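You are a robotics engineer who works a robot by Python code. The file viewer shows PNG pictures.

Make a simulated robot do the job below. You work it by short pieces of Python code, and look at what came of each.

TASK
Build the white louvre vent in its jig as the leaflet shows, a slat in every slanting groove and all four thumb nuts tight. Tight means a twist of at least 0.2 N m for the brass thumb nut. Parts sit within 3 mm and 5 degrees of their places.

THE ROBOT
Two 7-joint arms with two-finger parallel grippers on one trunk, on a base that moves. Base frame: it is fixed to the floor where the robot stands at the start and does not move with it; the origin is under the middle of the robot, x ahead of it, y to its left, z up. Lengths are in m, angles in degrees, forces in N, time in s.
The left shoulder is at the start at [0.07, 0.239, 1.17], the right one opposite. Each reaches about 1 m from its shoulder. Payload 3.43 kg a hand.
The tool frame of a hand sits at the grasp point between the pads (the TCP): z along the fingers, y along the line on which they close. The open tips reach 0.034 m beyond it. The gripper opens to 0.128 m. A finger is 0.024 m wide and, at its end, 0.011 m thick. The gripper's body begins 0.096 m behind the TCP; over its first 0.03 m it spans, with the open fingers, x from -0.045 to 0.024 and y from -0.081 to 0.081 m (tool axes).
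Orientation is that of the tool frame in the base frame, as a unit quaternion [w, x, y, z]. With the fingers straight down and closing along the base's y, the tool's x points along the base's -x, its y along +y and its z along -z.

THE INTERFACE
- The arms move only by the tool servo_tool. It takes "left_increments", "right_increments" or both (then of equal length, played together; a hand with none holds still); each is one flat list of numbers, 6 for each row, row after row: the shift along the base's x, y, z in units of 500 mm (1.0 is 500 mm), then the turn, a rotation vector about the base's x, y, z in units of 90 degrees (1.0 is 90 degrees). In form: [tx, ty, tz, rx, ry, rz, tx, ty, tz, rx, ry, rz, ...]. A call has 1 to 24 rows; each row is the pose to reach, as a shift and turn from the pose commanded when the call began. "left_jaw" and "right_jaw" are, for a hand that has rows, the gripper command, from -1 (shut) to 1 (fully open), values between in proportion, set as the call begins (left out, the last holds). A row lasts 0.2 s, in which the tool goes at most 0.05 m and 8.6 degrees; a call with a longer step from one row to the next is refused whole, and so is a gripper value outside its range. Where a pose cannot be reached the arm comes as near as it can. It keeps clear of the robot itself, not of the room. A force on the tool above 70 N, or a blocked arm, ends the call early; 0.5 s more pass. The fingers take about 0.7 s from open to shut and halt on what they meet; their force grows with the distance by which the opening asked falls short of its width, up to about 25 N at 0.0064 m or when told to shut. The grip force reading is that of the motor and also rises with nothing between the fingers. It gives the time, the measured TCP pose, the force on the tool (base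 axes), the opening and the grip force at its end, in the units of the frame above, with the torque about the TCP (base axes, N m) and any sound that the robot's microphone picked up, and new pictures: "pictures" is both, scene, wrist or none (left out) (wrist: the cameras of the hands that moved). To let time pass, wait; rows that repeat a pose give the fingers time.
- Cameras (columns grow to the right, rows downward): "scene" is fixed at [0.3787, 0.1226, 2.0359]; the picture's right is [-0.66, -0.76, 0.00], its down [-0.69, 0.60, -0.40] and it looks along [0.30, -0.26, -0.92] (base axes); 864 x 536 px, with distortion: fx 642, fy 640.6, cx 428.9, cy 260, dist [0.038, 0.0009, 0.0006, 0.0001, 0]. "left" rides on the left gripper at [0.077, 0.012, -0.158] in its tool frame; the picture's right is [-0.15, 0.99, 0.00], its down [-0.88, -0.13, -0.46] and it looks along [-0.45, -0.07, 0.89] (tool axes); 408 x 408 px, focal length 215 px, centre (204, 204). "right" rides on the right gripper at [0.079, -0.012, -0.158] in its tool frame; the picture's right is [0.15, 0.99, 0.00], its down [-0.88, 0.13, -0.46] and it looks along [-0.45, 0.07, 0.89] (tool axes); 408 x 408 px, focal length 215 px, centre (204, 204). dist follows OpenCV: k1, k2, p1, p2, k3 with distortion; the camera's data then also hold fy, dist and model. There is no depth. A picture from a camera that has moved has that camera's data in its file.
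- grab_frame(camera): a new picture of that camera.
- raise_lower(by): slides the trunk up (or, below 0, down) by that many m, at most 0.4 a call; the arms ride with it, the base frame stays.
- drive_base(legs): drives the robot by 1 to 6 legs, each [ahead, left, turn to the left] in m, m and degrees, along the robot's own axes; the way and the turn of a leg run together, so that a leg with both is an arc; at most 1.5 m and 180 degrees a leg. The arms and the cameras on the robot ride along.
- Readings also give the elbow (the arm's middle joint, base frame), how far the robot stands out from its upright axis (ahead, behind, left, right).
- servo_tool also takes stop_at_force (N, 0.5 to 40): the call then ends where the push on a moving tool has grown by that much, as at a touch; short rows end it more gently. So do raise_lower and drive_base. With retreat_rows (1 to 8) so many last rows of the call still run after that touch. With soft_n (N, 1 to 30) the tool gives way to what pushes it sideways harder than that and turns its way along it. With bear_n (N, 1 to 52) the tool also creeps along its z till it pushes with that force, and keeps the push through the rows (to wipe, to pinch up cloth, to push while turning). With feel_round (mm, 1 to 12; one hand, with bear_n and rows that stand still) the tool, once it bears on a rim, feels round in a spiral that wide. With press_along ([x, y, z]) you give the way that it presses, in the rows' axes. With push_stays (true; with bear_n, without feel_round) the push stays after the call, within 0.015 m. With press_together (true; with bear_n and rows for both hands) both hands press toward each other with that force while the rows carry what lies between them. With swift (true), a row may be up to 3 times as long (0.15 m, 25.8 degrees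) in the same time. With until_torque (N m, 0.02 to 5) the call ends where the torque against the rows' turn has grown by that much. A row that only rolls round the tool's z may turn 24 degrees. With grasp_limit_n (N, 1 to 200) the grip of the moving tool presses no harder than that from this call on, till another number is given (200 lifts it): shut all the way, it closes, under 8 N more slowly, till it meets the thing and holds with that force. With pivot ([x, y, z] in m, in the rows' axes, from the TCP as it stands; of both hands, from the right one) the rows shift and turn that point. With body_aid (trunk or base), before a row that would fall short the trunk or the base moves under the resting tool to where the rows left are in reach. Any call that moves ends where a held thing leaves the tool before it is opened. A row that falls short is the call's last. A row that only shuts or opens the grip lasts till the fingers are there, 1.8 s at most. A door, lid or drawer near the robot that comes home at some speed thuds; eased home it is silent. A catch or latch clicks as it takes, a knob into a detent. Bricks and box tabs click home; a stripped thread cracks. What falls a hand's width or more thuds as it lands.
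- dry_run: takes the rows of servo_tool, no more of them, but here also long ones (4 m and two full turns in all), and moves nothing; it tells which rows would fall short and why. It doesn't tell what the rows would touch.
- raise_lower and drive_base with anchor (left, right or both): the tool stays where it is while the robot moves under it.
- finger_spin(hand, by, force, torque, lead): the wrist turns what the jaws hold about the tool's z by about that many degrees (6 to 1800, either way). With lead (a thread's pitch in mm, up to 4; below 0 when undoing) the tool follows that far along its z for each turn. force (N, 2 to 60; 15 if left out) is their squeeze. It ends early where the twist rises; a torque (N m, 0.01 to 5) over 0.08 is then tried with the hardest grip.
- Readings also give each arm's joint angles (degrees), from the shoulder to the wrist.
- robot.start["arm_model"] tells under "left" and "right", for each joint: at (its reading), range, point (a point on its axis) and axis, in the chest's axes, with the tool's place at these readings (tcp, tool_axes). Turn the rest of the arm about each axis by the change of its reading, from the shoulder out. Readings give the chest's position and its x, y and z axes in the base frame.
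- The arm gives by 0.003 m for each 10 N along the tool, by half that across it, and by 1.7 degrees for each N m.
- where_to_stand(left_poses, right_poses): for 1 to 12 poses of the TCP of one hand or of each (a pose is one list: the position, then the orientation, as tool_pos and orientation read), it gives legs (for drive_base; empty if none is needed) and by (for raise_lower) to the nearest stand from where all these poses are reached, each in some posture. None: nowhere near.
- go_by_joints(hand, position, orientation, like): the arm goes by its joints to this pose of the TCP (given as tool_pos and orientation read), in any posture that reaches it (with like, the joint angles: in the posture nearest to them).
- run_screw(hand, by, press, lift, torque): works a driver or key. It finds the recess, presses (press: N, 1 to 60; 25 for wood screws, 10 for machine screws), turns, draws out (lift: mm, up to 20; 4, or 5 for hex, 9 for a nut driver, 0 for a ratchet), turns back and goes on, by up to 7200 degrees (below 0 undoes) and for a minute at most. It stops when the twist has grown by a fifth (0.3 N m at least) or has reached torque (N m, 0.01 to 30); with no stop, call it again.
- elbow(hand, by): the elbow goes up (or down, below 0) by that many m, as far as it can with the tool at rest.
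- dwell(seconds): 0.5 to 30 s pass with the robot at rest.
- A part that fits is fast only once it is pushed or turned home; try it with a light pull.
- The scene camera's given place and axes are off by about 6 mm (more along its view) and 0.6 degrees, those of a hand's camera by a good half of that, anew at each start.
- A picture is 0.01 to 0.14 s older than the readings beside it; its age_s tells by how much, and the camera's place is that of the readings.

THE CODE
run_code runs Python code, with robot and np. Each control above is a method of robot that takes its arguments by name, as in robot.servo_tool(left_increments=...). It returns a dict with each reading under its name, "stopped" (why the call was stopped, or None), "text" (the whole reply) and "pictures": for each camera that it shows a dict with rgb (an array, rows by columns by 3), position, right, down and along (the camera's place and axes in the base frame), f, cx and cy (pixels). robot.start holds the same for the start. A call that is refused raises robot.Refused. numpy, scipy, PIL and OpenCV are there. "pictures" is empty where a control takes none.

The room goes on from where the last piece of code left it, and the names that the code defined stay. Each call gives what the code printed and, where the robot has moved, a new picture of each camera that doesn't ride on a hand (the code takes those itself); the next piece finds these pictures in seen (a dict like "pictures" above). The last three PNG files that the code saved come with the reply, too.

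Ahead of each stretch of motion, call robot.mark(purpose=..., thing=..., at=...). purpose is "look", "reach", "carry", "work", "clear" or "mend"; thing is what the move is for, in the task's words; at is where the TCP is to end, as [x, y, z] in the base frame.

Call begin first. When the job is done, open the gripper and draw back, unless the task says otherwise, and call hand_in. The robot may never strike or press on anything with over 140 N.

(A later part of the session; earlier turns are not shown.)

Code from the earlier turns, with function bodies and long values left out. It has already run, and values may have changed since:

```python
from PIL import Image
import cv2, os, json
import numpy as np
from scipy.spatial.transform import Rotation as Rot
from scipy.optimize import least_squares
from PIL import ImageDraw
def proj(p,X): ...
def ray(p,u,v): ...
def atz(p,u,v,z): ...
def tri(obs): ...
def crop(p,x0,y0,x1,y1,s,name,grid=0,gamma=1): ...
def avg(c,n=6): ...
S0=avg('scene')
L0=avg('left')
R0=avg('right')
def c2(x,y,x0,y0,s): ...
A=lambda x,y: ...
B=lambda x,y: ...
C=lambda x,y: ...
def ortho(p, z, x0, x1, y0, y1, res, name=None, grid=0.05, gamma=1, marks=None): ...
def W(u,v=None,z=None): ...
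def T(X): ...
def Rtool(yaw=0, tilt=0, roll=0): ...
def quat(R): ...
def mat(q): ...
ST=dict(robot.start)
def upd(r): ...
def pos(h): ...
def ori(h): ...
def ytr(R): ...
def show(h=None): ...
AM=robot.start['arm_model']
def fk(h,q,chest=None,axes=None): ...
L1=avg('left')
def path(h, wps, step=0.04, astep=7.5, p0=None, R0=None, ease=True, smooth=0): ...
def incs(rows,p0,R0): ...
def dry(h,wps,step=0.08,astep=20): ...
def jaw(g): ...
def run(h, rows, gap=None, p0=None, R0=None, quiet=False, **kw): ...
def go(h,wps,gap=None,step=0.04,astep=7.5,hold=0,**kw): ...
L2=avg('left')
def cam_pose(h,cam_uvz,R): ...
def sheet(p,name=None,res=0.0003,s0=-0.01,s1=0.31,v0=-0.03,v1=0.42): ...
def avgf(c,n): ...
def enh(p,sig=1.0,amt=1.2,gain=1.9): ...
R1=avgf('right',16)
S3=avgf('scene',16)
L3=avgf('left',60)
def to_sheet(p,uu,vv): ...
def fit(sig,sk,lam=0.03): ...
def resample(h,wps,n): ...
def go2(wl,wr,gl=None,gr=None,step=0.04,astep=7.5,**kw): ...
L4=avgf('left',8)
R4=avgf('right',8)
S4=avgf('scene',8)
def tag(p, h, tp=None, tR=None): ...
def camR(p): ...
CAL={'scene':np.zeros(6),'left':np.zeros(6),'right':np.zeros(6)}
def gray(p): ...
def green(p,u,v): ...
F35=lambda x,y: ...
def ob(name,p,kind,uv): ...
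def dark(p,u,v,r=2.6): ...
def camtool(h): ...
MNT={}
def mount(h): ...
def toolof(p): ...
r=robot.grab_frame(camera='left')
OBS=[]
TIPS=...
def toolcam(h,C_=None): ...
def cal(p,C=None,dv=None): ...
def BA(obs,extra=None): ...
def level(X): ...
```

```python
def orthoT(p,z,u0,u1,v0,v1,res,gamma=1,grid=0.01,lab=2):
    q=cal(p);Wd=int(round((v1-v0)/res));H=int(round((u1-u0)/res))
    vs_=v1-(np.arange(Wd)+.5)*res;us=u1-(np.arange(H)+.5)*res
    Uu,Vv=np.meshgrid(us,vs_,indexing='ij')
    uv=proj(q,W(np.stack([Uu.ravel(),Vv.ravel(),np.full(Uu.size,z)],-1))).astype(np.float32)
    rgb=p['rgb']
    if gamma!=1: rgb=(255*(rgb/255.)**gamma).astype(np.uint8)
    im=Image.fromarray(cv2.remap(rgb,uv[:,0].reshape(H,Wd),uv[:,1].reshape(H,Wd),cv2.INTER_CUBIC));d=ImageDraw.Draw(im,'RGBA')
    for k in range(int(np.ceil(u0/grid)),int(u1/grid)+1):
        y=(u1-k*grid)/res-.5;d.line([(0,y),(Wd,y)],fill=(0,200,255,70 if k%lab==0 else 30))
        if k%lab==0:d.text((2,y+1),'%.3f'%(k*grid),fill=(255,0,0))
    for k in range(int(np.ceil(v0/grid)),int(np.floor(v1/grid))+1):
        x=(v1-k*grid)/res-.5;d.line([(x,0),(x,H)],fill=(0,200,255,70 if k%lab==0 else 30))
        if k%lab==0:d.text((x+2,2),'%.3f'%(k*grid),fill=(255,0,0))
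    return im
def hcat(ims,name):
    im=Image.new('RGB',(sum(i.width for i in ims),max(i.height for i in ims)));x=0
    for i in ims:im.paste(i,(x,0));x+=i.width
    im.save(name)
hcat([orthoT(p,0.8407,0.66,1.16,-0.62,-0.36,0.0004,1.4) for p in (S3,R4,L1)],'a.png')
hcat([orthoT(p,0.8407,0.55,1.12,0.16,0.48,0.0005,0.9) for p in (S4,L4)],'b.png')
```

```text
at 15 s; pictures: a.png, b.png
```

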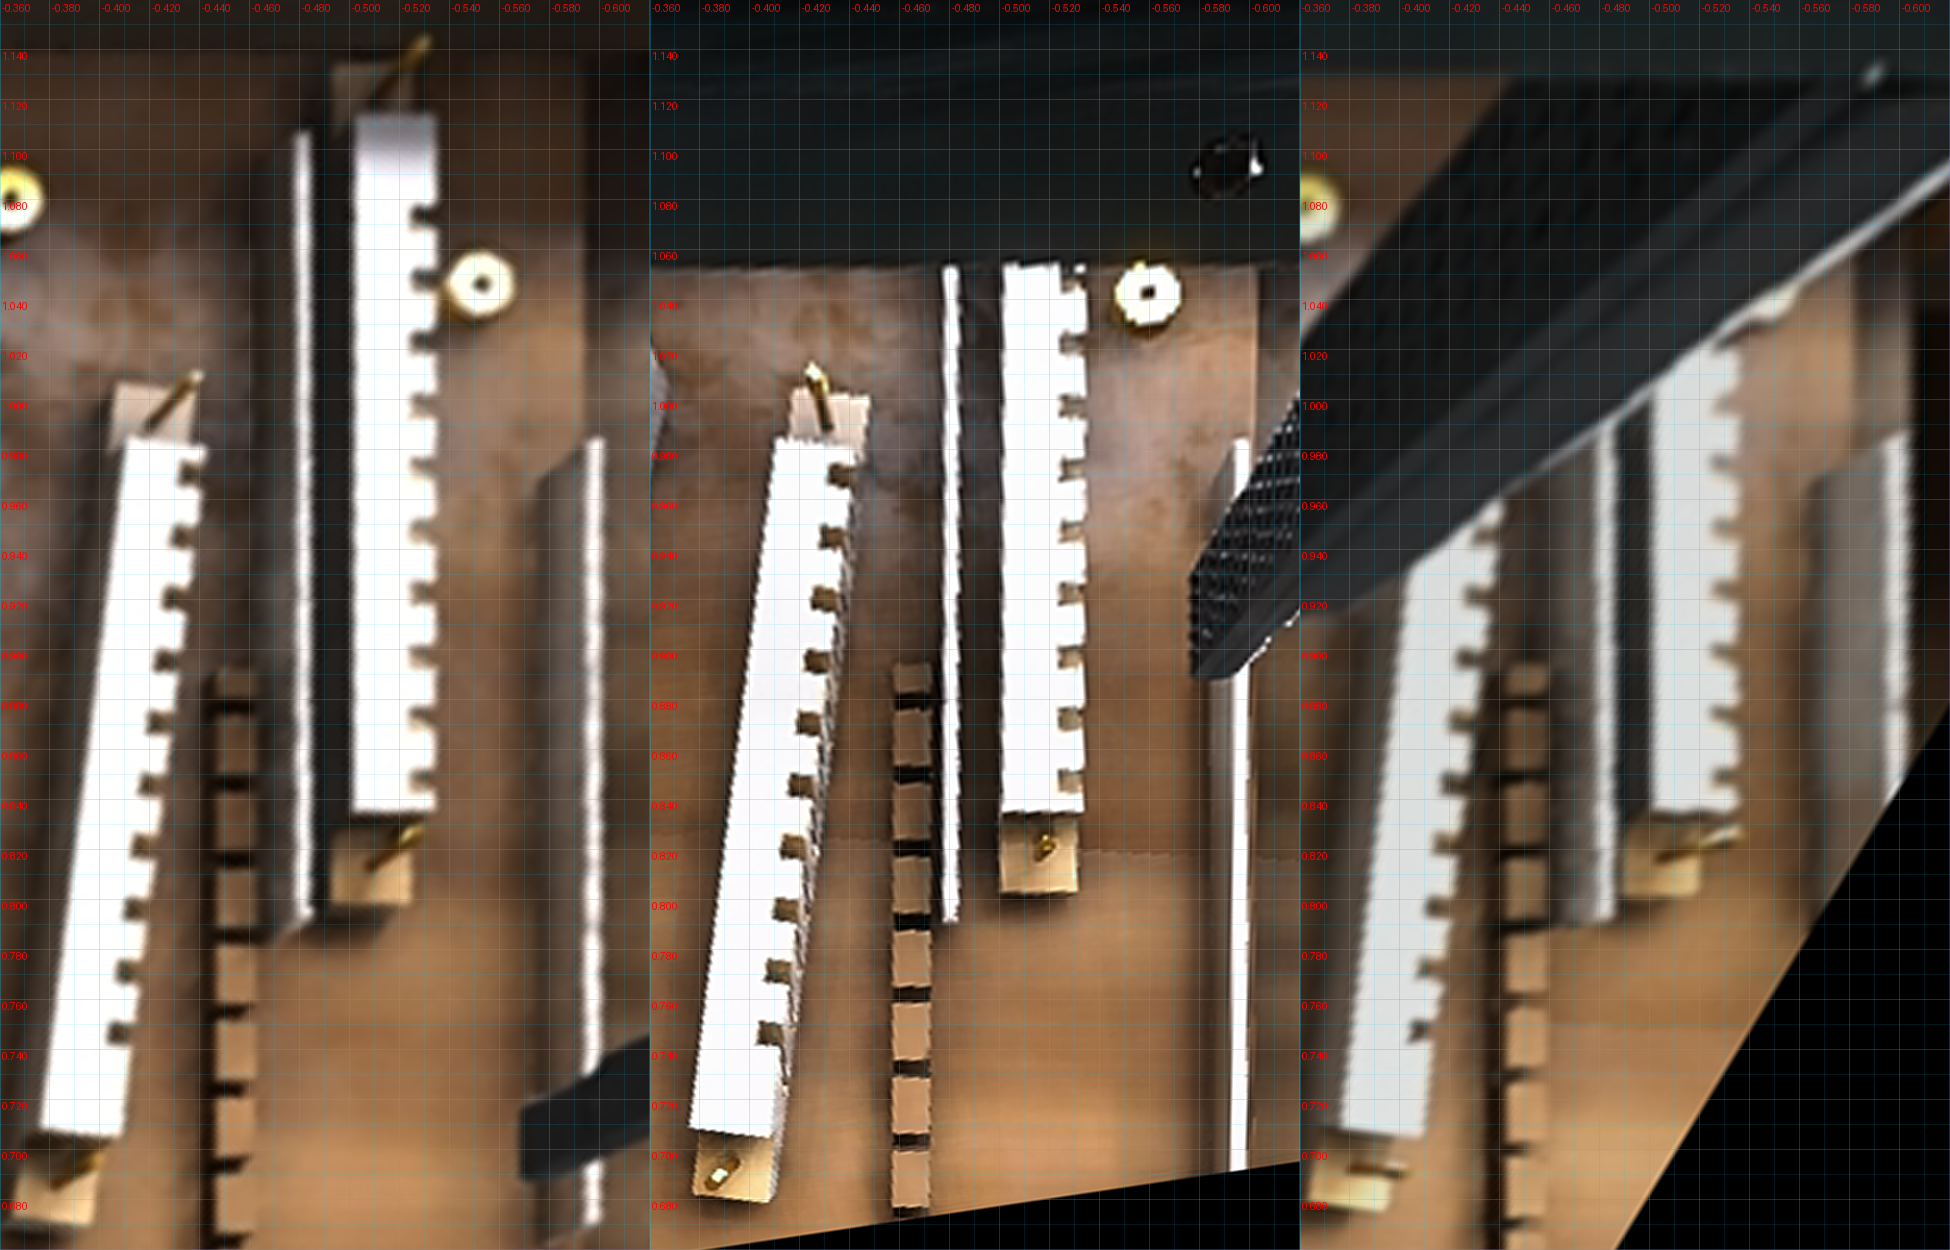

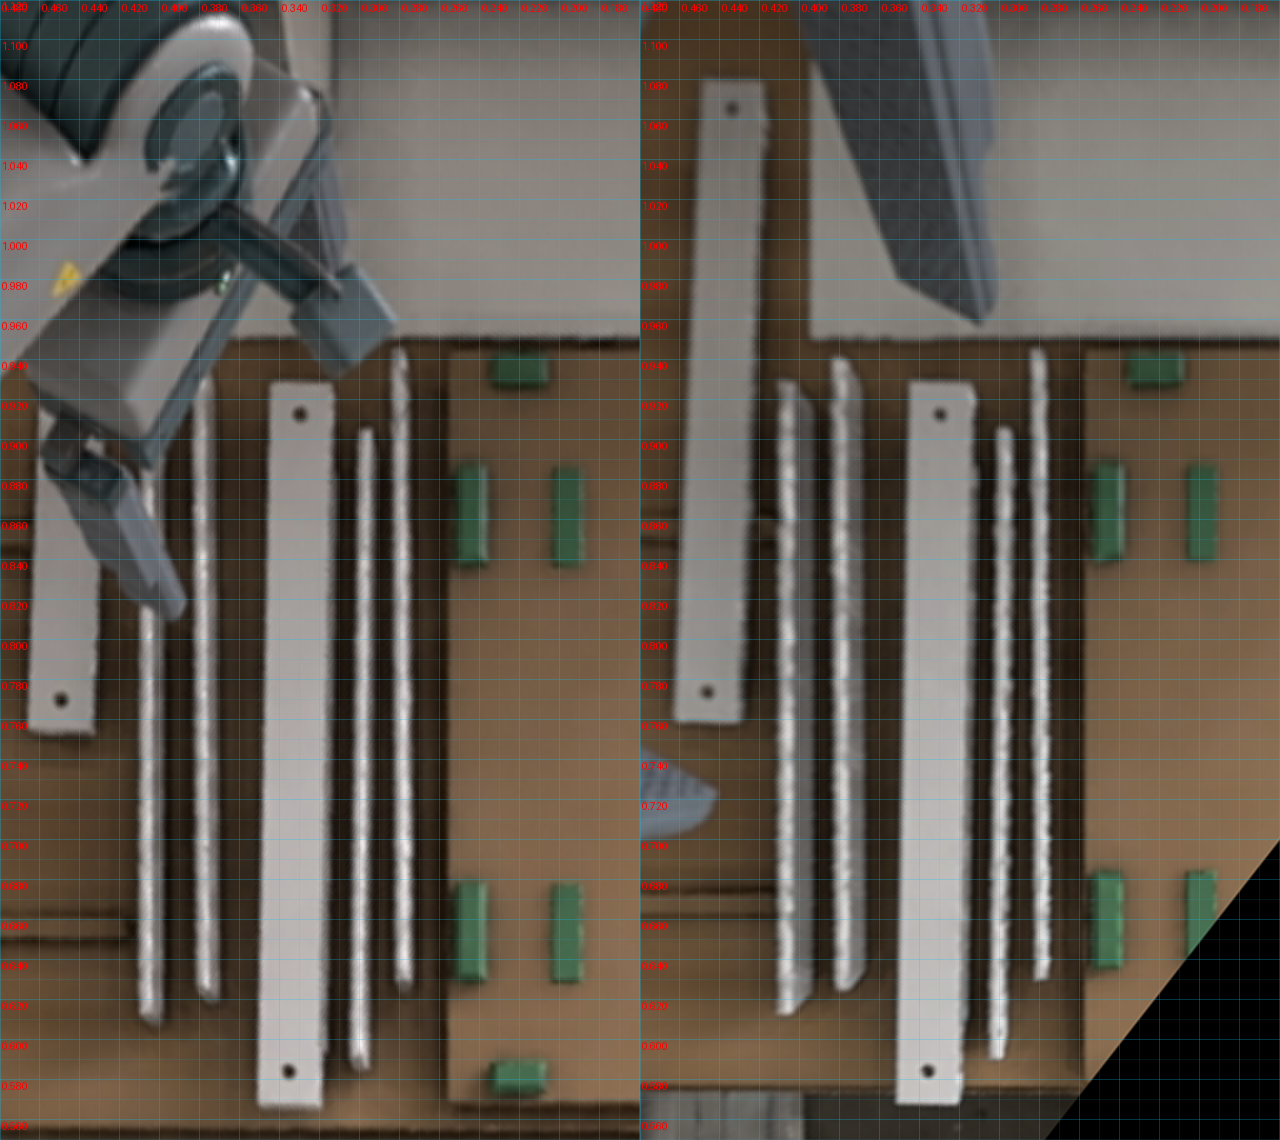

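```python
from scipy.ndimage import map_coordinates
def grip_mask(h,gap):
    q=toolcam(h);m=np.zeros((408,408),np.uint8)
    def box(x0,x1,y0,y1,z0,z1):
        pts=proj(q,[[x,y,z] for x in(x0,x1) for y in(y0,y1) for z in(z0,z1)])
        cv2.fillConvexPoly(m,cv2.convexHull(np.round(pts).astype(np.int32)),1)
    for s in(1,-1):
        box(-.013,.013,s*gap/2,s*(gap/2+.012),0.0,0.035);box(-.015,.015,s*gap/2,s*(gap/2+.021),-0.1,0.008)
    if h=='left': cv2.fillPoly(m,[np.array([[0,290],[28,281],[384,238],[408,245],[408,408],[0,408]])],1)
    else: cv2.fillPoly(m,[np.array([[0,230],[22,223],[378,264],[408,272],[408,408],[0,408]])],1)
    return cv2.dilate(m,np.ones((7,7)))>0
def Rz(a): a=np.radians(a);return np.array([[np.cos(a),-np.sin(a),0],[np.sin(a),np.cos(a),0],[0,0,1]])
def seg(A_,B_,n,m=0.002,ds=0.003):
    A_=np.array(A_,float);B_=np.array(B_,float);L=np.linalg.norm(B_-A_);d=(B_-A_)/L
    return A_,B_,np.array(n,float),m,ds
def samples(segs,counts=None):
    P_=[];D=[];N=[];cs=[];ids=[]
    for i,(A_,B_,n,m,ds) in enumerate(segs):
        L=np.linalg.norm(B_-A_);d=(B_-A_)/L
        k=counts[i] if counts else max(1,int((L-2*m)/ds)+1);cs.append(k)
        t=np.linspace(m,L-m,k) if k>1 else np.array([L/2])
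        P_.append(A_+t[:,None]*d);D+=[d]*k;N+=[n]*k;ids+=[i]*k
    return np.vstack(P_),np.array(D),np.array(N),cs,np.array(ids)
def find_edges(p,Pw,Dw,Nw,rng=2.5,thr=6,chan=None,mask=None):
    q=cal(p);uv=proj(q,Pw);t=proj(q,Pw+Dw*1e-4)-uv;t/=np.linalg.norm(t,axis=1)[:,None]
    n=np.stack([-t[:,1],t[:,0]],1);o=proj(q,Pw+Nw*1e-4)-uv;n*=np.sign((n*o).sum(1))[:,None]
    f=p['f32'] if 'f32' in p else p['rgb'].astype(np.float32)
    g=f[...,2]*0.6+f[...,1]*0.4 if chan is None else chan(f)
    s=np.arange(-rng-1.5,rng+1.51,0.25);xy=uv[:,None,:]+s[None,:,None]*n[:,None,:]
    I=map_coordinates(g,[xy[...,1],xy[...,0]],order=3,mode='nearest')
    G=-(I[:,4:]-I[:,:-4]);sc=s[2:-2]
    Gm=np.where(np.abs(sc)<=rng,G,-1e9);k=Gm.argmax(1);gm=G[np.arange(len(k)),k]
    w=np.clip(G-0.5*gm[:,None],0,None)*(np.abs(sc[None]-sc[k][:,None])<=1.25)
    off=(w*sc).sum(1)/np.maximum(w.sum(1),1e-9)
    H_,W_=g.shape;ok=(gm>thr)&(np.abs(off)<rng)&(uv[:,0]>3)&(uv[:,0]<W_-4)&(uv[:,1]>3)&(uv[:,1]<H_-4)&(((Pw-q['position'])@q['along'])>0)
    mk=p.get('mask') if mask is None else mask
    if mk is not None: ok&=~mk[np.clip(uv[:,1].round().astype(int),0,H_-1),np.clip(uv[:,0].round().astype(int),0,W_-1)]
    return uv+off[:,None]*n,n,ok,gm
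def fit_model(model,x0,free,views,rngs=(3,2,1.5),wts=None,chan=None,thr=6,bias=True,verbose=True,prior=None):
    # model(x)-> (segs in part frame, origin uvz, rotation in bench frame)
    x=dict(x0);b=np.zeros(len(views));counts=samples(model(x)[0])[3]
    def world(x):
        sg,o,R=model(x);P_,D,N,_,ids=samples(sg,counts);return W(o+P_@R.T),W(D@R.T),W(N@R.T),ids
    qs=[cal(p) for p in views]
    for rng in rngs:
        Pw,Dw,Nw,ids=world(x);E=[find_edges(p,Pw,Dw,Nw,rng,thr,chan) for p in views]
        cnt=np.array(counts)[ids];wt=np.maximum(1,np.sqrt(6/cnt)) if wts is None else wts(ids)
        def f(a):
            y=dict(x);y.update(zip(free,a[:len(free)]));Pw=world(y)[0];r=[]
            for i,(q,(e,n,ok,gm)) in enumerate(zip(qs,E)):
                r.append(((((e-proj(q,Pw))*n).sum(1)-a[len(free)+i])*wt)[ok]/0.2)
            pr=[(y[k]-m)/s for k,(m,s) in (prior or {}).items()]
            return np.r_[np.concatenate(r),a[len(free):]/(0.1 if bias else 1e-4),pr]
        s=least_squares(f,np.r_[[x[k] for k in free],b],loss='cauchy',f_scale=1.5,x_scale=[0.1 if k in('yaw','pitch','roll') else 0.001 for k in free]+[0.3]*len(views))
        x.update(zip(free,s.x[:len(free)]));b=s.x[len(free):]
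    if verbose: print({k:round(float(x[k]),4 if k not in('yaw','pitch','roll') else 2) for k in free},'bias',b.round(2),'n',[int(e[2].sum()) for e in E],'med',round(float(np.median(np.abs(s.fun)))*0.2,2))
    return x
def rot_of(x): return Rz(x['yaw'])@Rot.from_euler('yx',[x.get('pitch',0),x.get('roll',0)],degrees=True).as_matrix()
def stile(x):
    # part x along its length; e=+1: notches crowd toward +x; s: side (y sign) of the grooves
    L,w,e,s=x['L']/2,x['w']/2,x['e'],x['s'];sg=[]
    sg.append(seg((-L,-s*w,0),(L,-s*w,0),(0,-s,0),0.003,0.004))
    for k in(1,-1): sg.append(seg((k*L,-w,0),(k*L,w,0),(k,0,0),0.003,0.003))
    prev=-L
    for i in range(10):
        c=x['n0']+(i-4.5)*x['pit'];a,b=c-x['m']/2,c+x['m']/2
        sg.append(seg((e*prev,s*w,0),(e*a,s*w,0),(0,s,0),0.004,0.004))
        sg.append(seg((e*a,s*(w-x['d']),0),(e*a,s*w,0),(e,0,0),0.004,0.004))
        sg.append(seg((e*b,s*(w-x['d']),0),(e*b,s*w,0),(-e,0,0),0.004,0.004))
        sg.append(seg((e*a,s*(w-x['d']),0),(e*b,s*(w-x['d']),0),(0,s,0),0.004,0.004))
        prev=b
    return sg,np.array([x['u'],x['v'],x['z']]),rot_of(x)
def bar(x):
    L,w=x['L']/2,x['w']/2;sg=[]
    for k in(1,-1):
        sg.append(seg((-L,k*w,0),(L,k*w,0),(0,k,0),0.004,0.005))
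        sg.append(seg((k*L,-w,0),(k*L,w,0),(k,0,0),0.0025,0.003))
    return sg,np.array([x['u'],x['v'],x['z']]),rot_of(x)
for p in (L0,L1,L2,L3,L4):p['mask']=grip_mask('left',0.128)
for p in (R0,R1,R4):p['mask']=grip_mask('right',0.128)
sd=dict(L=0.278,w=0.032,n0=0.0135,pit=0.025,m=0.009,d=0.010,z=0.8407)
one=lambda ids:np.ones(len(ids))
S0['f32']=S3['f32']
st1=fit_model(stile,dict(sd,u=0.8455,v=-0.4095,yaw=-7,e=1,s=-1),['u','v','yaw','z','L','w','n0','pit','m','d'],[S3,R4,R1,L1],wts=one)
st2=fit_model(stile,dict(sd,u=0.975,v=-0.518,yaw=0,e=-1,s=-1),['u','v','yaw','z','L','w','n0','pit','m','d'],[S3,R4,R1,L1],wts=one)
for v in (S3,R4): fit_model(stile,st1,['u','v','yaw','n0','pit','m','d','w','L'],[v],wts=one,bias=False)
```

```text
{'u': 0.8448, 'v': -0.4093, 'yaw': -7.16, 'z': 0.8411, 'L': 0.2782, 'w': 0.0326, 'n0': 0.0147, 'pit': 0.025, 'm': 0.0091, 'd': 0.01} bias [ 0.04 -0.06  0.15  0.2 ] n [147, 146, 93, 101] med 0.1
{'u': 0.9745, 'v': -0.5175, 'yaw': -0.16, 'z': 0.8414, 'L': 0.2787, 'w': 0.0329, 'n0': 0.0146, 'pit': 0.025, 'm': 0.0087, 'd': 0.01} bias [ 0.04 -0.02  0.18  0.25] n [147, 103, 33, 71] med 0.09
{'u': 0.8447, 'v': -0.4092, 'yaw': -7.16, 'n0': 0.0149, 'pit': 0.025, 'm': 0.0088, 'd': 0.0098, 'w': 0.0326, 'L': 0.2791} bias [0.] n [143] med 0.05
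{'u': 0.8447, 'v': -0.4093, 'yaw': -7.18, 'n0': 0.0146, 'pit': 0.0249, 'm': 0.0093, 'd': 0.0102, 'w': 0.0326, 'L': 0.2778} bias [0.] n [143] med 0.11
at 15 s; pictures: none, as the robot has not moved
```

```python
hcat([orthoT(p,0.841,0.55,1.13,-0.62,-0.12,0.0006,1.2,0.01,4) for p in (S3,L1)],'a.png')
SL={}
init={'A':(0.7875,0.2785,0.4,[S4,L4,L2,L1]),'B':(0.749,0.2985,-0.5,[S4,L4]),'C':(0.7845,0.3775,0.7,[S0,L4]),'D':(0.7735,0.4065,0,[S0,L4]),
 'E':(0.758,-0.174,0,[S4,L1,R1,L0]),'F':(0.903,-0.243,0,[S3,L1,R4]),'G':(0.881,-0.323,-12.5,[S3,L1,R4]),'H':(0.950,-0.481,0,[S3,R4,L1,R1]),'I':(0.828,-0.597,0,[S0,R4,R1]),'J':(0.579,-0.423,90,[S3,R1,L1,R0])}
for k in 'ABCDHI':
    u,v,yw,vw=init[k];print(k,end=' ')
    SL[k]=fit_model(bar,dict(u=u,v=v,yaw=yw,z=0.841,L=0.314,w=0.006),['u','v','yaw','L','w'],vw)
```

```text
A {'u': 0.7881, 'v': 0.2795, 'yaw': 0.44, 'L': 0.3154, 'w': 0.0069} bias [ 0.03  0.06  0.06 -0.07] n [126, 126, 107, 88] med 0.2
B {'u': 0.7482, 'v': 0.2992, 'yaw': -0.75, 'L': 0.3146, 'w': 0.0071} bias [-0.19  0.12] n [126, 126] med 0.13
C {'u': 0.7828, 'v': 0.3793, 'yaw': 0.32, 'L': 0.3152, 'w': 0.0065} bias [-0.05  0.09] n [36, 125] med 0.11
D {'u': 0.771, 'v': 0.4066, 'yaw': -0.11, 'L': 0.3155, 'w': 0.0063} bias [-0.05  0.16] n [85, 126] med 0.11
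H {'u': 0.9493, 'v': -0.481, 'yaw': -0.1, 'L': 0.315, 'w': 0.0061} bias [ 0.   -0.08 -0.03  0.14] n [126, 99, 62, 39] med 0.22
I {'u': 0.3105, 'v': -0.5986, 'yaw': 83.74, 'L': 0.0087, 'w': 0.0572} bias [ 0.02  0.   -0.01] n [11, 0, 16] med 0.09
at 15 s; pictures: a.png
```

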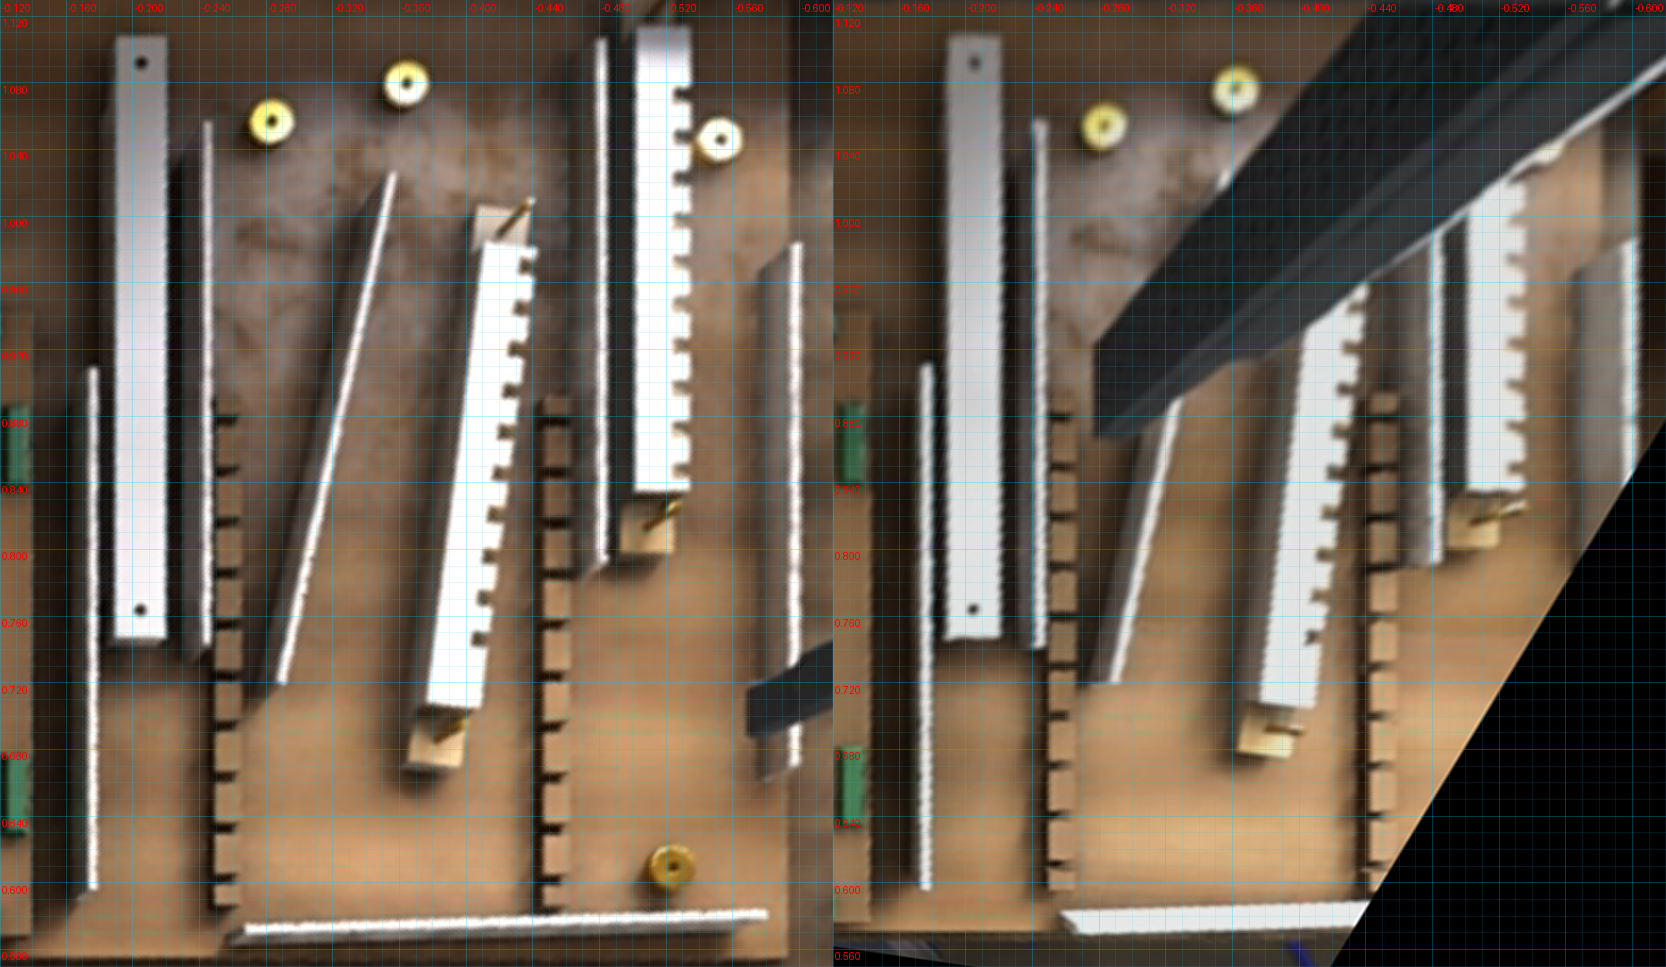

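```python
del S0['f32']
S4=avgf('scene',16)
init={'C':(0.7828,0.3793,0.3,[S0,L4]),'D':(0.771,0.4066,0,[S0,L4]),
 'E':(0.752,-0.176,0,[S4,L1,R1]),'F':(0.899,-0.2445,0,[S4,L1,R4]),'G':(0.873,-0.323,-12.3,[S4,L1,R4]),'I':(0.827,-0.597,0,[S4,R4,R1]),'J':(0.5765,-0.4235,-88.3,[S4,R1])}
for k in init:
    u,v,yw,vw=init[k];print(k,end=' ')
    SL[k]=fit_model(bar,dict(u=u,v=v,yaw=yw,z=0.841,L=0.315,w=0.006),['u','v','yaw','L','w'],vw,rngs=(2,1.5,1.2),prior={'L':(0.315,0.002),'w':(0.006,0.001)})
print('railR',end=' ');RR=fit_model(bar,dict(u=0.9283,v=-0.2046,yaw=-0.14,z=0.841,L=0.36,w=0.032),['u','v','yaw','L','w','z'],[S4,L1,R4])
print('railL',end=' ');RL=fit_model(bar,dict(u=0.7485,v=0.3328,yaw=-1,z=0.841,L=0.36,w=0.032),['u','v','yaw','L','w','z'],[S4,L4])
# arm kinematics
def chest_axes(): 
    a=np.radians(ST['robot x, y, heading'][2]);return np.array([[np.cos(a),-np.sin(a),0],[np.sin(a),np.cos(a),0],[0,0,1]])
def ik(h,p,R,q0,sw=None,chest=None,axes=None,wq=1e-4):
    lo,hi=np.array(AM[h]['range']).T;ax=chest_axes() if axes is None else axes
    def f(q):
        t,Rt,pts=fk(h,q,chest,ax)
        r=np.r_[t-p,0.3*Rot.from_matrix(Rt@R.T).as_rotvec(),wq*(q-q0)/10]
        if sw is not None:r=np.r_[r,0.02*(pts[3][2]-sw)]
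        return r
    s=least_squares(f,np.clip(q0,lo+1.1,hi-1.1),bounds=(lo+1,hi-1),x_scale=30,max_nfev=60)
    t,Rt,pts=fk(h,s.x,chest,ax)
    return s.x.round(1),round(float(np.linalg.norm(s.fun[:6])),4),T(pts[3]).round(3)
for h in ('left','right'):
    print(h,T(fk(h,ST[h+'_joint angles'],None,chest_axes())[0]),T(pos(h)))
sols=[]
rng=np.random.default_rng(0);lo,hi=np.array(AM['right']['range']).T
for i in range(24):
    q,e,el=ik('right',W(0.96,-0.5175,0.95),Rtool(0),rng.uniform(lo,hi),sw=1.2)
    if e<0.002 and not any(np.abs(q-s).max()<8 for s in sols):sols.append(q);print(q,e,el)
```

```text
C {'u': 0.7827, 'v': 0.3793, 'yaw': 0.34, 'L': 0.3148, 'w': 0.0063} bias [-0.04  0.14] n [126, 125] med 0.09
D {'u': 0.7709, 'v': 0.4066, 'yaw': -0.12, 'L': 0.3153, 'w': 0.0062} bias [-0.04  0.19] n [126, 126] med 0.09
E Traceback (most recent call last):
  File "code25", line 8, in <module>
    SL[k]=fit_model(bar,dict(u=u,v=v,yaw=yw,z=0.841,L=0.315,w=0.006),['u','v','yaw','L','w'],vw,rngs=(2,1.5,1.2),prior={'L':(0.315,0.002),'w':(0.006,0.001)})
          ~~~~~~~~~^^^^^^^^^^^^^^^^^^^^^^^^^^^^^^^^^^^^^^^^^^^^^^^^^^^^^^^^^^^^^^^^^^^^^^^^^^^^^^^^^^^^^^^^^^^^^^^^^^^^^^^^^^^^^^^^^^^^^^^^^^^^^^^^^^^^^^^^^^
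  File "code23", line 45, in fit_model
    qs=[cal(p) for p in views]
        ~~~^^^
  File "code21", line 25, in cal
    c=C[p['hand']];R=camR(p);q=dict(p);dv=p.get('dv') if dv is None else dv
        ~^^^^^^^^
KeyError: 'hand'
at 15 s; pictures: none, as the robot has not moved
```

```python
def avgf(c,n=8):
    ps=[robot.grab_frame(camera=c)['pictures'][c] for i in range(n)]
    p=dict(ps[-1]);p['f32']=np.mean([q['rgb'].astype(np.float32) for q in ps],0);p['rgb']=p['f32'].round().astype(np.uint8);p['hand']=c
    if c!='scene':p['mask']=grip_mask(c,ST[c+'_finger_gap'])
    return p
S4['hand']='scene'
for k in 'EFGIJ':
    u,v,yw,vw=init[k];print(k,end=' ')
    SL[k]=fit_model(bar,dict(u=u,v=v,yaw=yw,z=0.841,L=0.315,w=0.006),['u','v','yaw','L','w'],vw,rngs=(2,1.5,1.2),prior={'L':(0.315,0.002),'w':(0.006,0.001)})
print('railR',end=' ');RR=fit_model(bar,dict(u=0.9283,v=-0.2046,yaw=-0.14,z=0.841,L=0.36,w=0.032),['u','v','yaw','L','w','z'],[S4,L1,R4])
print('railL',end=' ');RL=fit_model(bar,dict(u=0.7485,v=0.3328,yaw=-1,z=0.841,L=0.36,w=0.032),['u','v','yaw','L','w','z'],[S4,L4])
def chest_axes(): 
    a=np.radians(ST['robot x, y, heading'][2]);return np.array([[np.cos(a),-np.sin(a),0],[np.sin(a),np.cos(a),0],[0,0,1]])
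def ik(h,p,R,q0,sw=None,chest=None,axes=None,wq=1e-4):
    lo,hi=np.array(AM[h]['range']).T;ax=chest_axes() if axes is None else axes;q0=np.array(q0,float)
    def f(q):
        t,Rt,pts=fk(h,q,chest,ax)
        r=np.r_[t-p,0.3*Rot.from_matrix(Rt@R.T).as_rotvec(),wq*(q-q0)/10]
        if sw is not None:r=np.r_[r,0.02*(pts[3][2]-sw)]
        return r
    s=least_squares(f,np.clip(q0,lo+1.1,hi-1.1),bounds=(lo+1,hi-1),x_scale=30,max_nfev=60)
    t,Rt,pts=fk(h,s.x,chest,ax)
    return s.x.round(1),round(float(np.linalg.norm(s.fun[:6])),4),T(pts[3]).round(3)
for h in ('left','right'):
    print(h,T(fk(h,ST[h+'_joint angles'],None,chest_axes())[0]),T(pos(h)))
sols=[]
rng=np.random.default_rng(0);lo,hi=np.array(AM['right']['range']).T
for i in range(24):
    q,e,el=ik('right',W(0.96,-0.5175,0.95),Rtool(0),rng.uniform(lo,hi),sw=1.2)
    if e<0.002 and not any(np.abs(q-s).max()<8 for s in sols):sols.append(q);print(q,e,el)
```

```text
E {'u': 0.753, 'v': -0.1758, 'yaw': -0.16, 'L': 0.3132, 'w': 0.0054} bias [0.02 0.32 0.69] n [126, 126, 34] med 0.09
F {'u': 0.9001, 'v': -0.2444, 'yaw': -0.16, 'L': 0.3151, 'w': 0.0061} bias [-0.22  0.05  0.15] n [126, 126, 67] med 0.11
G {'u': 0.8733, 'v': -0.322, 'yaw': -12.47, 'L': 0.3139, 'w': 0.0062} bias [-0.16  0.04 -0.01] n [126, 58, 95] med 0.17
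I {'u': 0.8276, 'v': -0.5963, 'yaw': -0.45, 'L': 0.315, 'w': 0.0063} bias [-0.01 -0.05  0.05] n [124, 74, 87] med 0.26
J {'u': 0.5769, 'v': -0.423, 'yaw': -88.35, 'L': 0.3153, 'w': 0.006} bias [-0.08  0.17] n [126, 125] med 0.14
railR {'u': 0.9281, 'v': -0.2048, 'yaw': -0.12, 'L': 0.3609, 'w': 0.0308, 'z': 0.8407} bias [-0.    0.33 -0.16] n [162, 148, 84] med 0.08
railL {'u': 0.7484, 'v': 0.3313, 'yaw': -1.01, 'L': 0.3622, 'w': 0.0348, 'z': 0.8395} bias [-0.24  0.08] n [162, 152] med 0.06
left [0.79682537 0.33143342 1.08340852] [0.79972108 0.33006327 1.0795    ]
right [ 0.84444329 -0.46638621  1.03685156] [ 0.84929392 -0.46799368  1.0313    ]
[  97.    -3.1  103.7   54.3 -103.6  -83.6  -49.4] 0.0 [ 0.718 -0.283  1.216]
[  90.7   43.7  -89.    54.3  -90.3   91.7 -169.3] 0.0 [ 0.623 -0.548  1.176]
[  94.4   43.6  -97.6   54.3  -84.6   88.3 -169.5] 0.0 [ 0.623 -0.547  1.193]
[ 92.5  43.7 -93.3  54.3  92.5 -90.   10.6] 0.0 [ 0.623 -0.548  1.185]
[ 96.6  -3.2 102.9  54.3  77.2  84.  130.5] 0.0 [ 0.718 -0.283  1.214]
[ 92.8  -3.8  93.8  54.3  85.6  88.9 129.7] 0.0 [ 0.72  -0.279  1.19 ]
at 15 s; pictures: none, as the robot has not moved
```

```python
q0=np.array(ST['right_joint angles'])
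for tgt,sw in (((0.93,-0.5175,1.0),1.25),((0.93,-0.5175,1.0),1.3),((0.93,-0.5175,1.03),1.33)):
    q1,e,el=ik('right',W(tgt),Rtool(0),[100,43,-110,60,100,-80,10],sw=sw);print(tgt,q1,e,el)
    for t in np.linspace(0,1,9):
        p,R,pts=fk('right',q0+(q1-q0)*t,None,chest_axes());print('   ',T(p).round(3),ytr(R).round(0),'elbow',T(pts[3]).round(2),'wrist',T(pts[5]).round(2))
print('--- later poses')
def Rslat(yaw): return Rtool(yaw,45)
q=q1
for name,p,R in [('st2',(0.9745,-0.5175,0.86),Rtool(0)),('st2 place',(0.7614,0.2204,0.875),Rtool(0)),('st1',(0.845,-0.409,0.86),Rtool(-7)),('st1 90',(0.76,-0.25,0.93),Rtool(90)),('st1 place',(0.7614,-0.1076,0.875),Rtool(180)),('slat far',(0.83,0.056,0.87),Rtool(90,45)),('slat near',(0.58,0.056,0.89),Rtool(90,45))]:
    q,e,el=ik('right',W(p),R,q,sw=1.2);print(name,q,e,el)
q=ik('right',W(0.845,-0.409,0.86),Rtool(-7),q1,sw=1.2)[0]
for name,p,R in [('st1 -90',(0.76,-0.25,0.93),Rtool(-90)),('st1 place',(0.7614,-0.1076,0.875),Rtool(-180)),('slat far',(0.83,0.056,0.87),Rtool(-90,45)),('slat near',(0.58,0.056,0.89),Rtool(-90,45))]:
    q,e,el=ik('right',W(p),R,q,sw=1.2);print(name,q,e,el)
```

```text
(0.93, -0.5175, 1.0) [ 106.6   47.  -112.4   63.5  104.7  -86.3   13.9] 0.0 [ 0.596 -0.568  1.249]
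    [ 0.844 -0.466  1.037] [ 0.  0. -0.] elbow [ 0.54 -0.55  1.39] wrist [ 0.84 -0.47  1.27]
    [ 0.784 -0.637  1.087] [-17.   6.  -2.] elbow [ 0.43 -0.62  1.39] wrist [ 0.76 -0.63  1.32]
    [ 0.702 -0.744  1.065] [-30.   9.   2.] elbow [ 0.34 -0.67  1.34] wrist [ 0.67 -0.75  1.3 ]
    [ 0.653 -0.778  0.987] [-36.  10.  10.] elbow [ 0.3  -0.7   1.26] wrist [ 0.61 -0.82  1.22]
    [ 0.662 -0.75   0.899] [-35.   9.  18.] elbow [ 0.31 -0.7   1.18] wrist [ 0.63 -0.82  1.12]
    [ 0.718 -0.681  0.844] [-29.   5.  24.] elbow [ 0.38 -0.69  1.12] wrist [ 0.7  -0.78  1.06]
    [ 0.794 -0.603  0.842] [-19.   0.  24.] elbow [ 0.46 -0.67  1.11] wrist [ 0.79 -0.7   1.06]
    [ 0.869 -0.544  0.894] [-8. -2. 15.] elbow [ 0.54 -0.62  1.16] wrist [ 0.88 -0.61  1.12]
    [ 0.93  -0.518  1.   ] [-0.  0. -0.] elbow [ 0.6  -0.57  1.25] wrist [ 0.93 -0.52  1.24]
(0.93, -0.5175, 1.0) [ 115.7   42.8 -133.6   63.5  118.8  -77.3   10.3] 0.0 [ 0.598 -0.548  1.295]
    [ 0.844 -0.466  1.037] [ 0.  0. -0.] elbow [ 0.54 -0.55  1.39] wrist [ 0.84 -0.47  1.27]
    [ 0.776 -0.644  1.08 ] [-18.   6.  -0.] elbow [ 0.42 -0.62  1.39] wrist [ 0.75 -0.64  1.31]
    [ 0.69  -0.747  1.042] [-32.   9.   5.] elbow [ 0.33 -0.67  1.33] wrist [ 0.65 -0.77  1.27]
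    [ 0.646 -0.766  0.949] [-38.  11.  15.] elbow [ 0.3  -0.7   1.25] wrist [ 0.6  -0.82  1.17]
    [ 0.665 -0.716  0.857] [-36.   9.  25.] elbow [ 0.32 -0.7   1.16] wrist [ 0.63 -0.81  1.07]
    [ 0.728 -0.632  0.807] [-29.   4.  31.] elbow [ 0.39 -0.69  1.11] wrist [ 0.71 -0.75  1.01]
    [ 0.803 -0.553  0.814] [-18.  -2.  29.] elbow [ 0.49 -0.66  1.12] wrist [ 0.81 -0.67  1.02]
    [ 0.874 -0.511  0.877] [-7. -4. 18.] elbow [ 0.56 -0.61  1.19] wrist [ 0.89 -0.58  1.1 ]
    [ 0.93  -0.518  1.   ] [-0. -0.  0.] elbow [ 0.6  -0.55  1.29] wrist [ 0.93 -0.52  1.24]
(0.93, -0.5175, 1.03) [ 120.5   40.2 -140.6   62.3  124.9  -77.2    7.7] 0.0 [ 0.597 -0.535  1.323]
    [ 0.844 -0.466  1.037] [ 0.  0. -0.] elbow [ 0.54 -0.55  1.39] wrist [ 0.84 -0.47  1.27]
    [ 0.773 -0.647  1.079] [-19.   6.   0.] elbow [ 0.42 -0.62  1.39] wrist [ 0.75 -0.65  1.31]
    [ 0.685 -0.747  1.036] [-33.   9.   7.] elbow [ 0.33 -0.67  1.33] wrist [ 0.65 -0.77  1.27]
    [ 0.645 -0.758  0.939] [-38.  11.  18.] elbow [ 0.3  -0.7   1.24] wrist [ 0.6  -0.83  1.16]
    [ 0.67  -0.7    0.847] [-36.   9.  28.] elbow [ 0.33 -0.7   1.15] wrist [ 0.63 -0.81  1.05]
    [ 0.735 -0.611  0.804] [-28.   4.  34.] elbow [ 0.41 -0.69  1.11] wrist [ 0.72 -0.74  1.  ]
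    [ 0.81  -0.533  0.82 ] [-17.  -3.  31.] elbow [ 0.5  -0.65  1.13] wrist [ 0.82 -0.66  1.02]
    [ 0.879 -0.499  0.893] [-6. -5. 19.] elbow [ 0.57 -0.6   1.2 ] wrist [ 0.9  -0.57  1.12]
    [ 0.93  -0.518  1.03 ] [-0. -0. -0.] elbow [ 0.6  -0.54  1.32] wrist [ 0.93 -0.52  1.27]
--- later poses
st2 [  98.2   35.4 -132.9   46.8  123.   -68.7    2.4] 0.0 [ 0.654 -0.504  1.202]
st2 place [  96.5  -20.8 -110.6   63.5  106.4  -72.5   80.8] 0.0 [ 0.679 -0.094  1.203]
st1 [  98.5   51.4 -115.1   93.7   94.6  -71.4   47.4] 0.0 [ 0.58  -0.592  1.201]
st1 90 [ 96.2  44.8 -99.2 115.5  92.1 -83.7 -19.7] 0.0 [ 0.616 -0.554  1.202]
st1 place [  95.2   24.9 -106.5  108.9   90.1  -74.8  -96.5] 0.0 [ 0.692 -0.427  1.199]
slat far [  95.2   -1.1 -117.3  106.3   44.3  -81.4   31.2] 0.0 [ 0.718 -0.237  1.196]
slat near [  96.2  -20.8 -114.8  133.6   57.5 -108.    67.2] 0.0 [ 0.68  -0.095  1.2  ]
st1 -90 [ 96.3  44.8 -99.3 115.5  92.1 -83.6 160.3] 0.0 [ 0.617 -0.554  1.202]
st1 place [ 110.3   22.1 -146.    94.8  163.   -32.6  171. ] 0.209 [ 0.679 -0.419  1.286]
slat far [ 121.5  -20.2 -146.    84.5  111.7  -35.5  171. ] 0.1347 [ 0.641 -0.11   1.355]
slat near [ 162.3  -22.  -137.9  131.1  140.6   -7.1  171. ] 0.1969 [ 0.431 -0.094  1.533]
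at 15 s; pictures: none, as the robot has not moved
```

```python
def sweep(q0,q1,n=13):
    P_=np.array([T(fk('right',q0+(q1-q0)*t,None,chest_axes())[0]) for t in np.linspace(0,1,n)])
    d=P_[-1]-P_[0];t=np.clip((P_-P_[0])@d/(d@d),0,1);dev=np.linalg.norm(P_-P_[0]-t[:,None]*d,axis=1).max()
    return dev,min(P_[0,2],P_[-1,2])-P_[:,2].min(),P_
out=[]
for u in (0.6,0.7,0.8,0.9):
  for v in (-0.55,-0.45,-0.35):
    for z in (1.05,1.15):
      for sw in (1.15,1.25):
        q1,e,el=ik('right',W(u,v,z),Rtool(0),[100,43,-100,70,100,-80,10],sw=sw)
        if e<0.002:
            dev,sink,P_=sweep(q0,q1);out.append((round(dev,3),round(sink,3),(u,v,z,sw),q1.tolist(),P_[:,1].min().round(3)))
out.sort();[print(o) for o in out[:10]];
```

```text
(np.float64(0.139), np.float64(0.005), (0.6, -0.55, 1.05, 1.25), [101.0, 90.6, -80.8, 123.1, 101.5, -107.0, 34.4], np.float64(-0.668))
(np.float64(0.147), np.float64(0.012), (0.6, -0.55, 1.05, 1.15), [113.8, 90.6, -93.5, 123.1, 101.5, -107.1, 34.4], np.float64(-0.68))
(np.float64(0.149), np.float64(0.017), (0.7, -0.55, 1.05, 1.15), [77.5, 76.8, -56.4, 108.4, 94.3, -111.2, 31.7], np.float64(-0.68))
(np.float64(0.151), np.float64(0.003), (0.6, -0.45, 1.05, 1.15), [75.2, 79.3, -50.7, 133.2, 105.7, -109.7, 55.8], np.float64(-0.599))
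(np.float64(0.157), np.float64(0.0), (0.6, -0.55, 1.15, 1.15), [163.5, 82.9, -132.4, 116.2, 111.4, -114.0, 34.8], np.float64(-0.698))
(np.float64(0.157), np.float64(0.0), (0.6, -0.55, 1.15, 1.25), [163.5, 82.9, -132.5, 116.2, 111.4, -114.0, 34.8], np.float64(-0.698))
(np.float64(0.17), np.float64(0.0), (0.6, -0.45, 1.15, 1.15), [116.4, 76.3, -80.3, 125.7, 117.7, -114.0, 56.1], np.float64(-0.624))
(np.float64(0.181), np.float64(0.0), (0.6, -0.45, 1.15, 1.25), [126.8, 76.4, -92.4, 125.7, 118.0, -111.3, 54.6], np.float64(-0.634))
(np.float64(0.186), np.float64(0.0), (0.6, -0.35, 1.15, 1.15), [101.7, 61.6, -61.3, 131.2, 122.3, -114.0, 78.3], np.float64(-0.583))
(np.float64(0.186), np.float64(0.024), (0.6, -0.35, 1.05, 1.15), [81.3, 63.8, -54.6, 139.3, 109.3, -110.6, 77.9], np.float64(-0.58))
at 15 s; pictures: none, as the robot has not moved
```

```python
out=[]
for u in (0.65,0.7,0.75):
  for v in (-0.5,-0.45,-0.4):
    for z in (1.06,1.1):
      for sw in (1.1,1.18):
        q1,e,el=ik('right',W(u,v,z),Rtool(0),[80,70,-60,110,100,-100,40],sw=sw)
        if e<0.002:
            dev,sink,P_=sweep(q0,q1)
            if dev<0.19 and sink<0.03: out.append((round(float(dev),3),round(float(sink),3),(u,v,z,sw),q1.tolist(),float(P_[:,1].min().round(3))))
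out.sort(key=lambda o:(-o[2][0],o[0]));[print(o) for o in out[:8]];
o=[o for o in out if o[4]>-0.66][0];print('chosen',o);print(sweep(q0,np.array(o[3]))[2].round(3))
```

```text
(0.169, 0.018, (0.7, -0.5, 1.06, 1.1), [77.2, 72.3, -53.4, 112.9, 96.4, -114.0, 40.9], -0.657)
(0.179, 0.024, (0.7, -0.5, 1.06, 1.18), [87.7, 74.0, -66.7, 112.9, 98.1, -109.7, 40.3], -0.667)
(0.18, 0.001, (0.7, -0.5, 1.1, 1.1), [93.4, 72.5, -67.2, 110.5, 101.0, -114.0, 40.8], -0.667)
(0.18, 0.001, (0.7, -0.5, 1.1, 1.18), [93.5, 72.5, -67.2, 110.5, 101.0, -114.0, 40.8], -0.667)
(0.133, 0.0, (0.65, -0.5, 1.06, 1.1), [70.3, 77.5, -45.3, 120.8, 100.1, -114.0, 44.0], -0.63)
(0.148, 0.0, (0.65, -0.5, 1.1, 1.1), [93.2, 77.9, -65.2, 118.4, 104.9, -114.0, 43.9], -0.646)
(0.148, 0.0, (0.65, -0.5, 1.1, 1.18), [93.2, 77.9, -65.3, 118.4, 104.9, -114.0, 43.9], -0.646)
(0.15, 0.007, (0.65, -0.5, 1.06, 1.18), [86.1, 79.7, -63.9, 120.8, 101.4, -109.4, 43.0], -0.646)
chosen (0.169, 0.018, (0.7, -0.5, 1.06, 1.1), [77.2, 72.3, -53.4, 112.9, 96.4, -114.0, 40.9], -0.657)
[[ 0.844 -0.466  1.037]
 [ 0.806 -0.534  1.075]
 [ 0.761 -0.588  1.097]
 [ 0.716 -0.626  1.103]
 [ 0.676 -0.649  1.096]
 [ 0.647 -0.657  1.079]
 [ 0.63  -0.654  1.059]
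 [ 0.624 -0.639  1.04 ]
 [ 0.629 -0.617  1.026]
 [ 0.642 -0.59   1.019]
 [ 0.66  -0.56   1.023]
 [ 0.68  -0.53   1.036]
 [ 0.7   -0.5    1.06 ]]
at 15 s; pictures: none, as the robot has not moved
```

```python
tg=W(0.70,-0.50,1.075)
q1,e,el=ik('right',tg,Rtool(0),[85,73,-62,112,98,-110,40],sw=1.17);print(q1,e,el,sweep(q0,q1)[:2])
robot.mark(purpose='reach',thing='the stile for the left of the jig (arm posture that reaches it)',at=list(tg))
try:
    r=upd(robot.go_by_joints(hand='right',position=[float(x) for x in tg],orientation=[float(x) for x in quat(Rtool(0))],like=[float(x) for x in q1]))
    print(r['text'].split('\n')[-3:]);show('right')
except robot.Refused as e: print('refused',e)
R5=avgf('right');crop(R5,0,0,408,300,3.5,'c.png',20,gamma=1.4);
```

```text
[  83.6   72.5  -59.   112.1   98.2 -113.8   40.9] 0.0 [ 0.447 -0.676  1.171] (np.float64(0.17335158384640645), np.float64(0.01163570670046532))
['stands out: [0.658, 0.299, 0.655, 0.721]', 'chest position: [0.2144, -0.0764, 1.1729]', 'chest axes: [[0.9862, -0.1656, -0.0034], [0.1656, 0.9862, 0.0003], [0.0033, -0.0008, 1.0]]']
right uvz [ 0.6989 -0.4992  1.0757] yaw,tilt,roll [-0.06 -0.01  0.11] F [-0.1  0.6  0. ] M [0.04 0.01 0.05] gap 0.1278 g 0.1 
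   q [83.3, 72.9, -58.0, 113.2, 98.6, -113.9, 41.9] elbow [ 0.442 -0.682  1.173]
t 21.3 stopped None chest [ 0.224 -0.039  1.173]
at 21 s; pictures: scene, c.png
```

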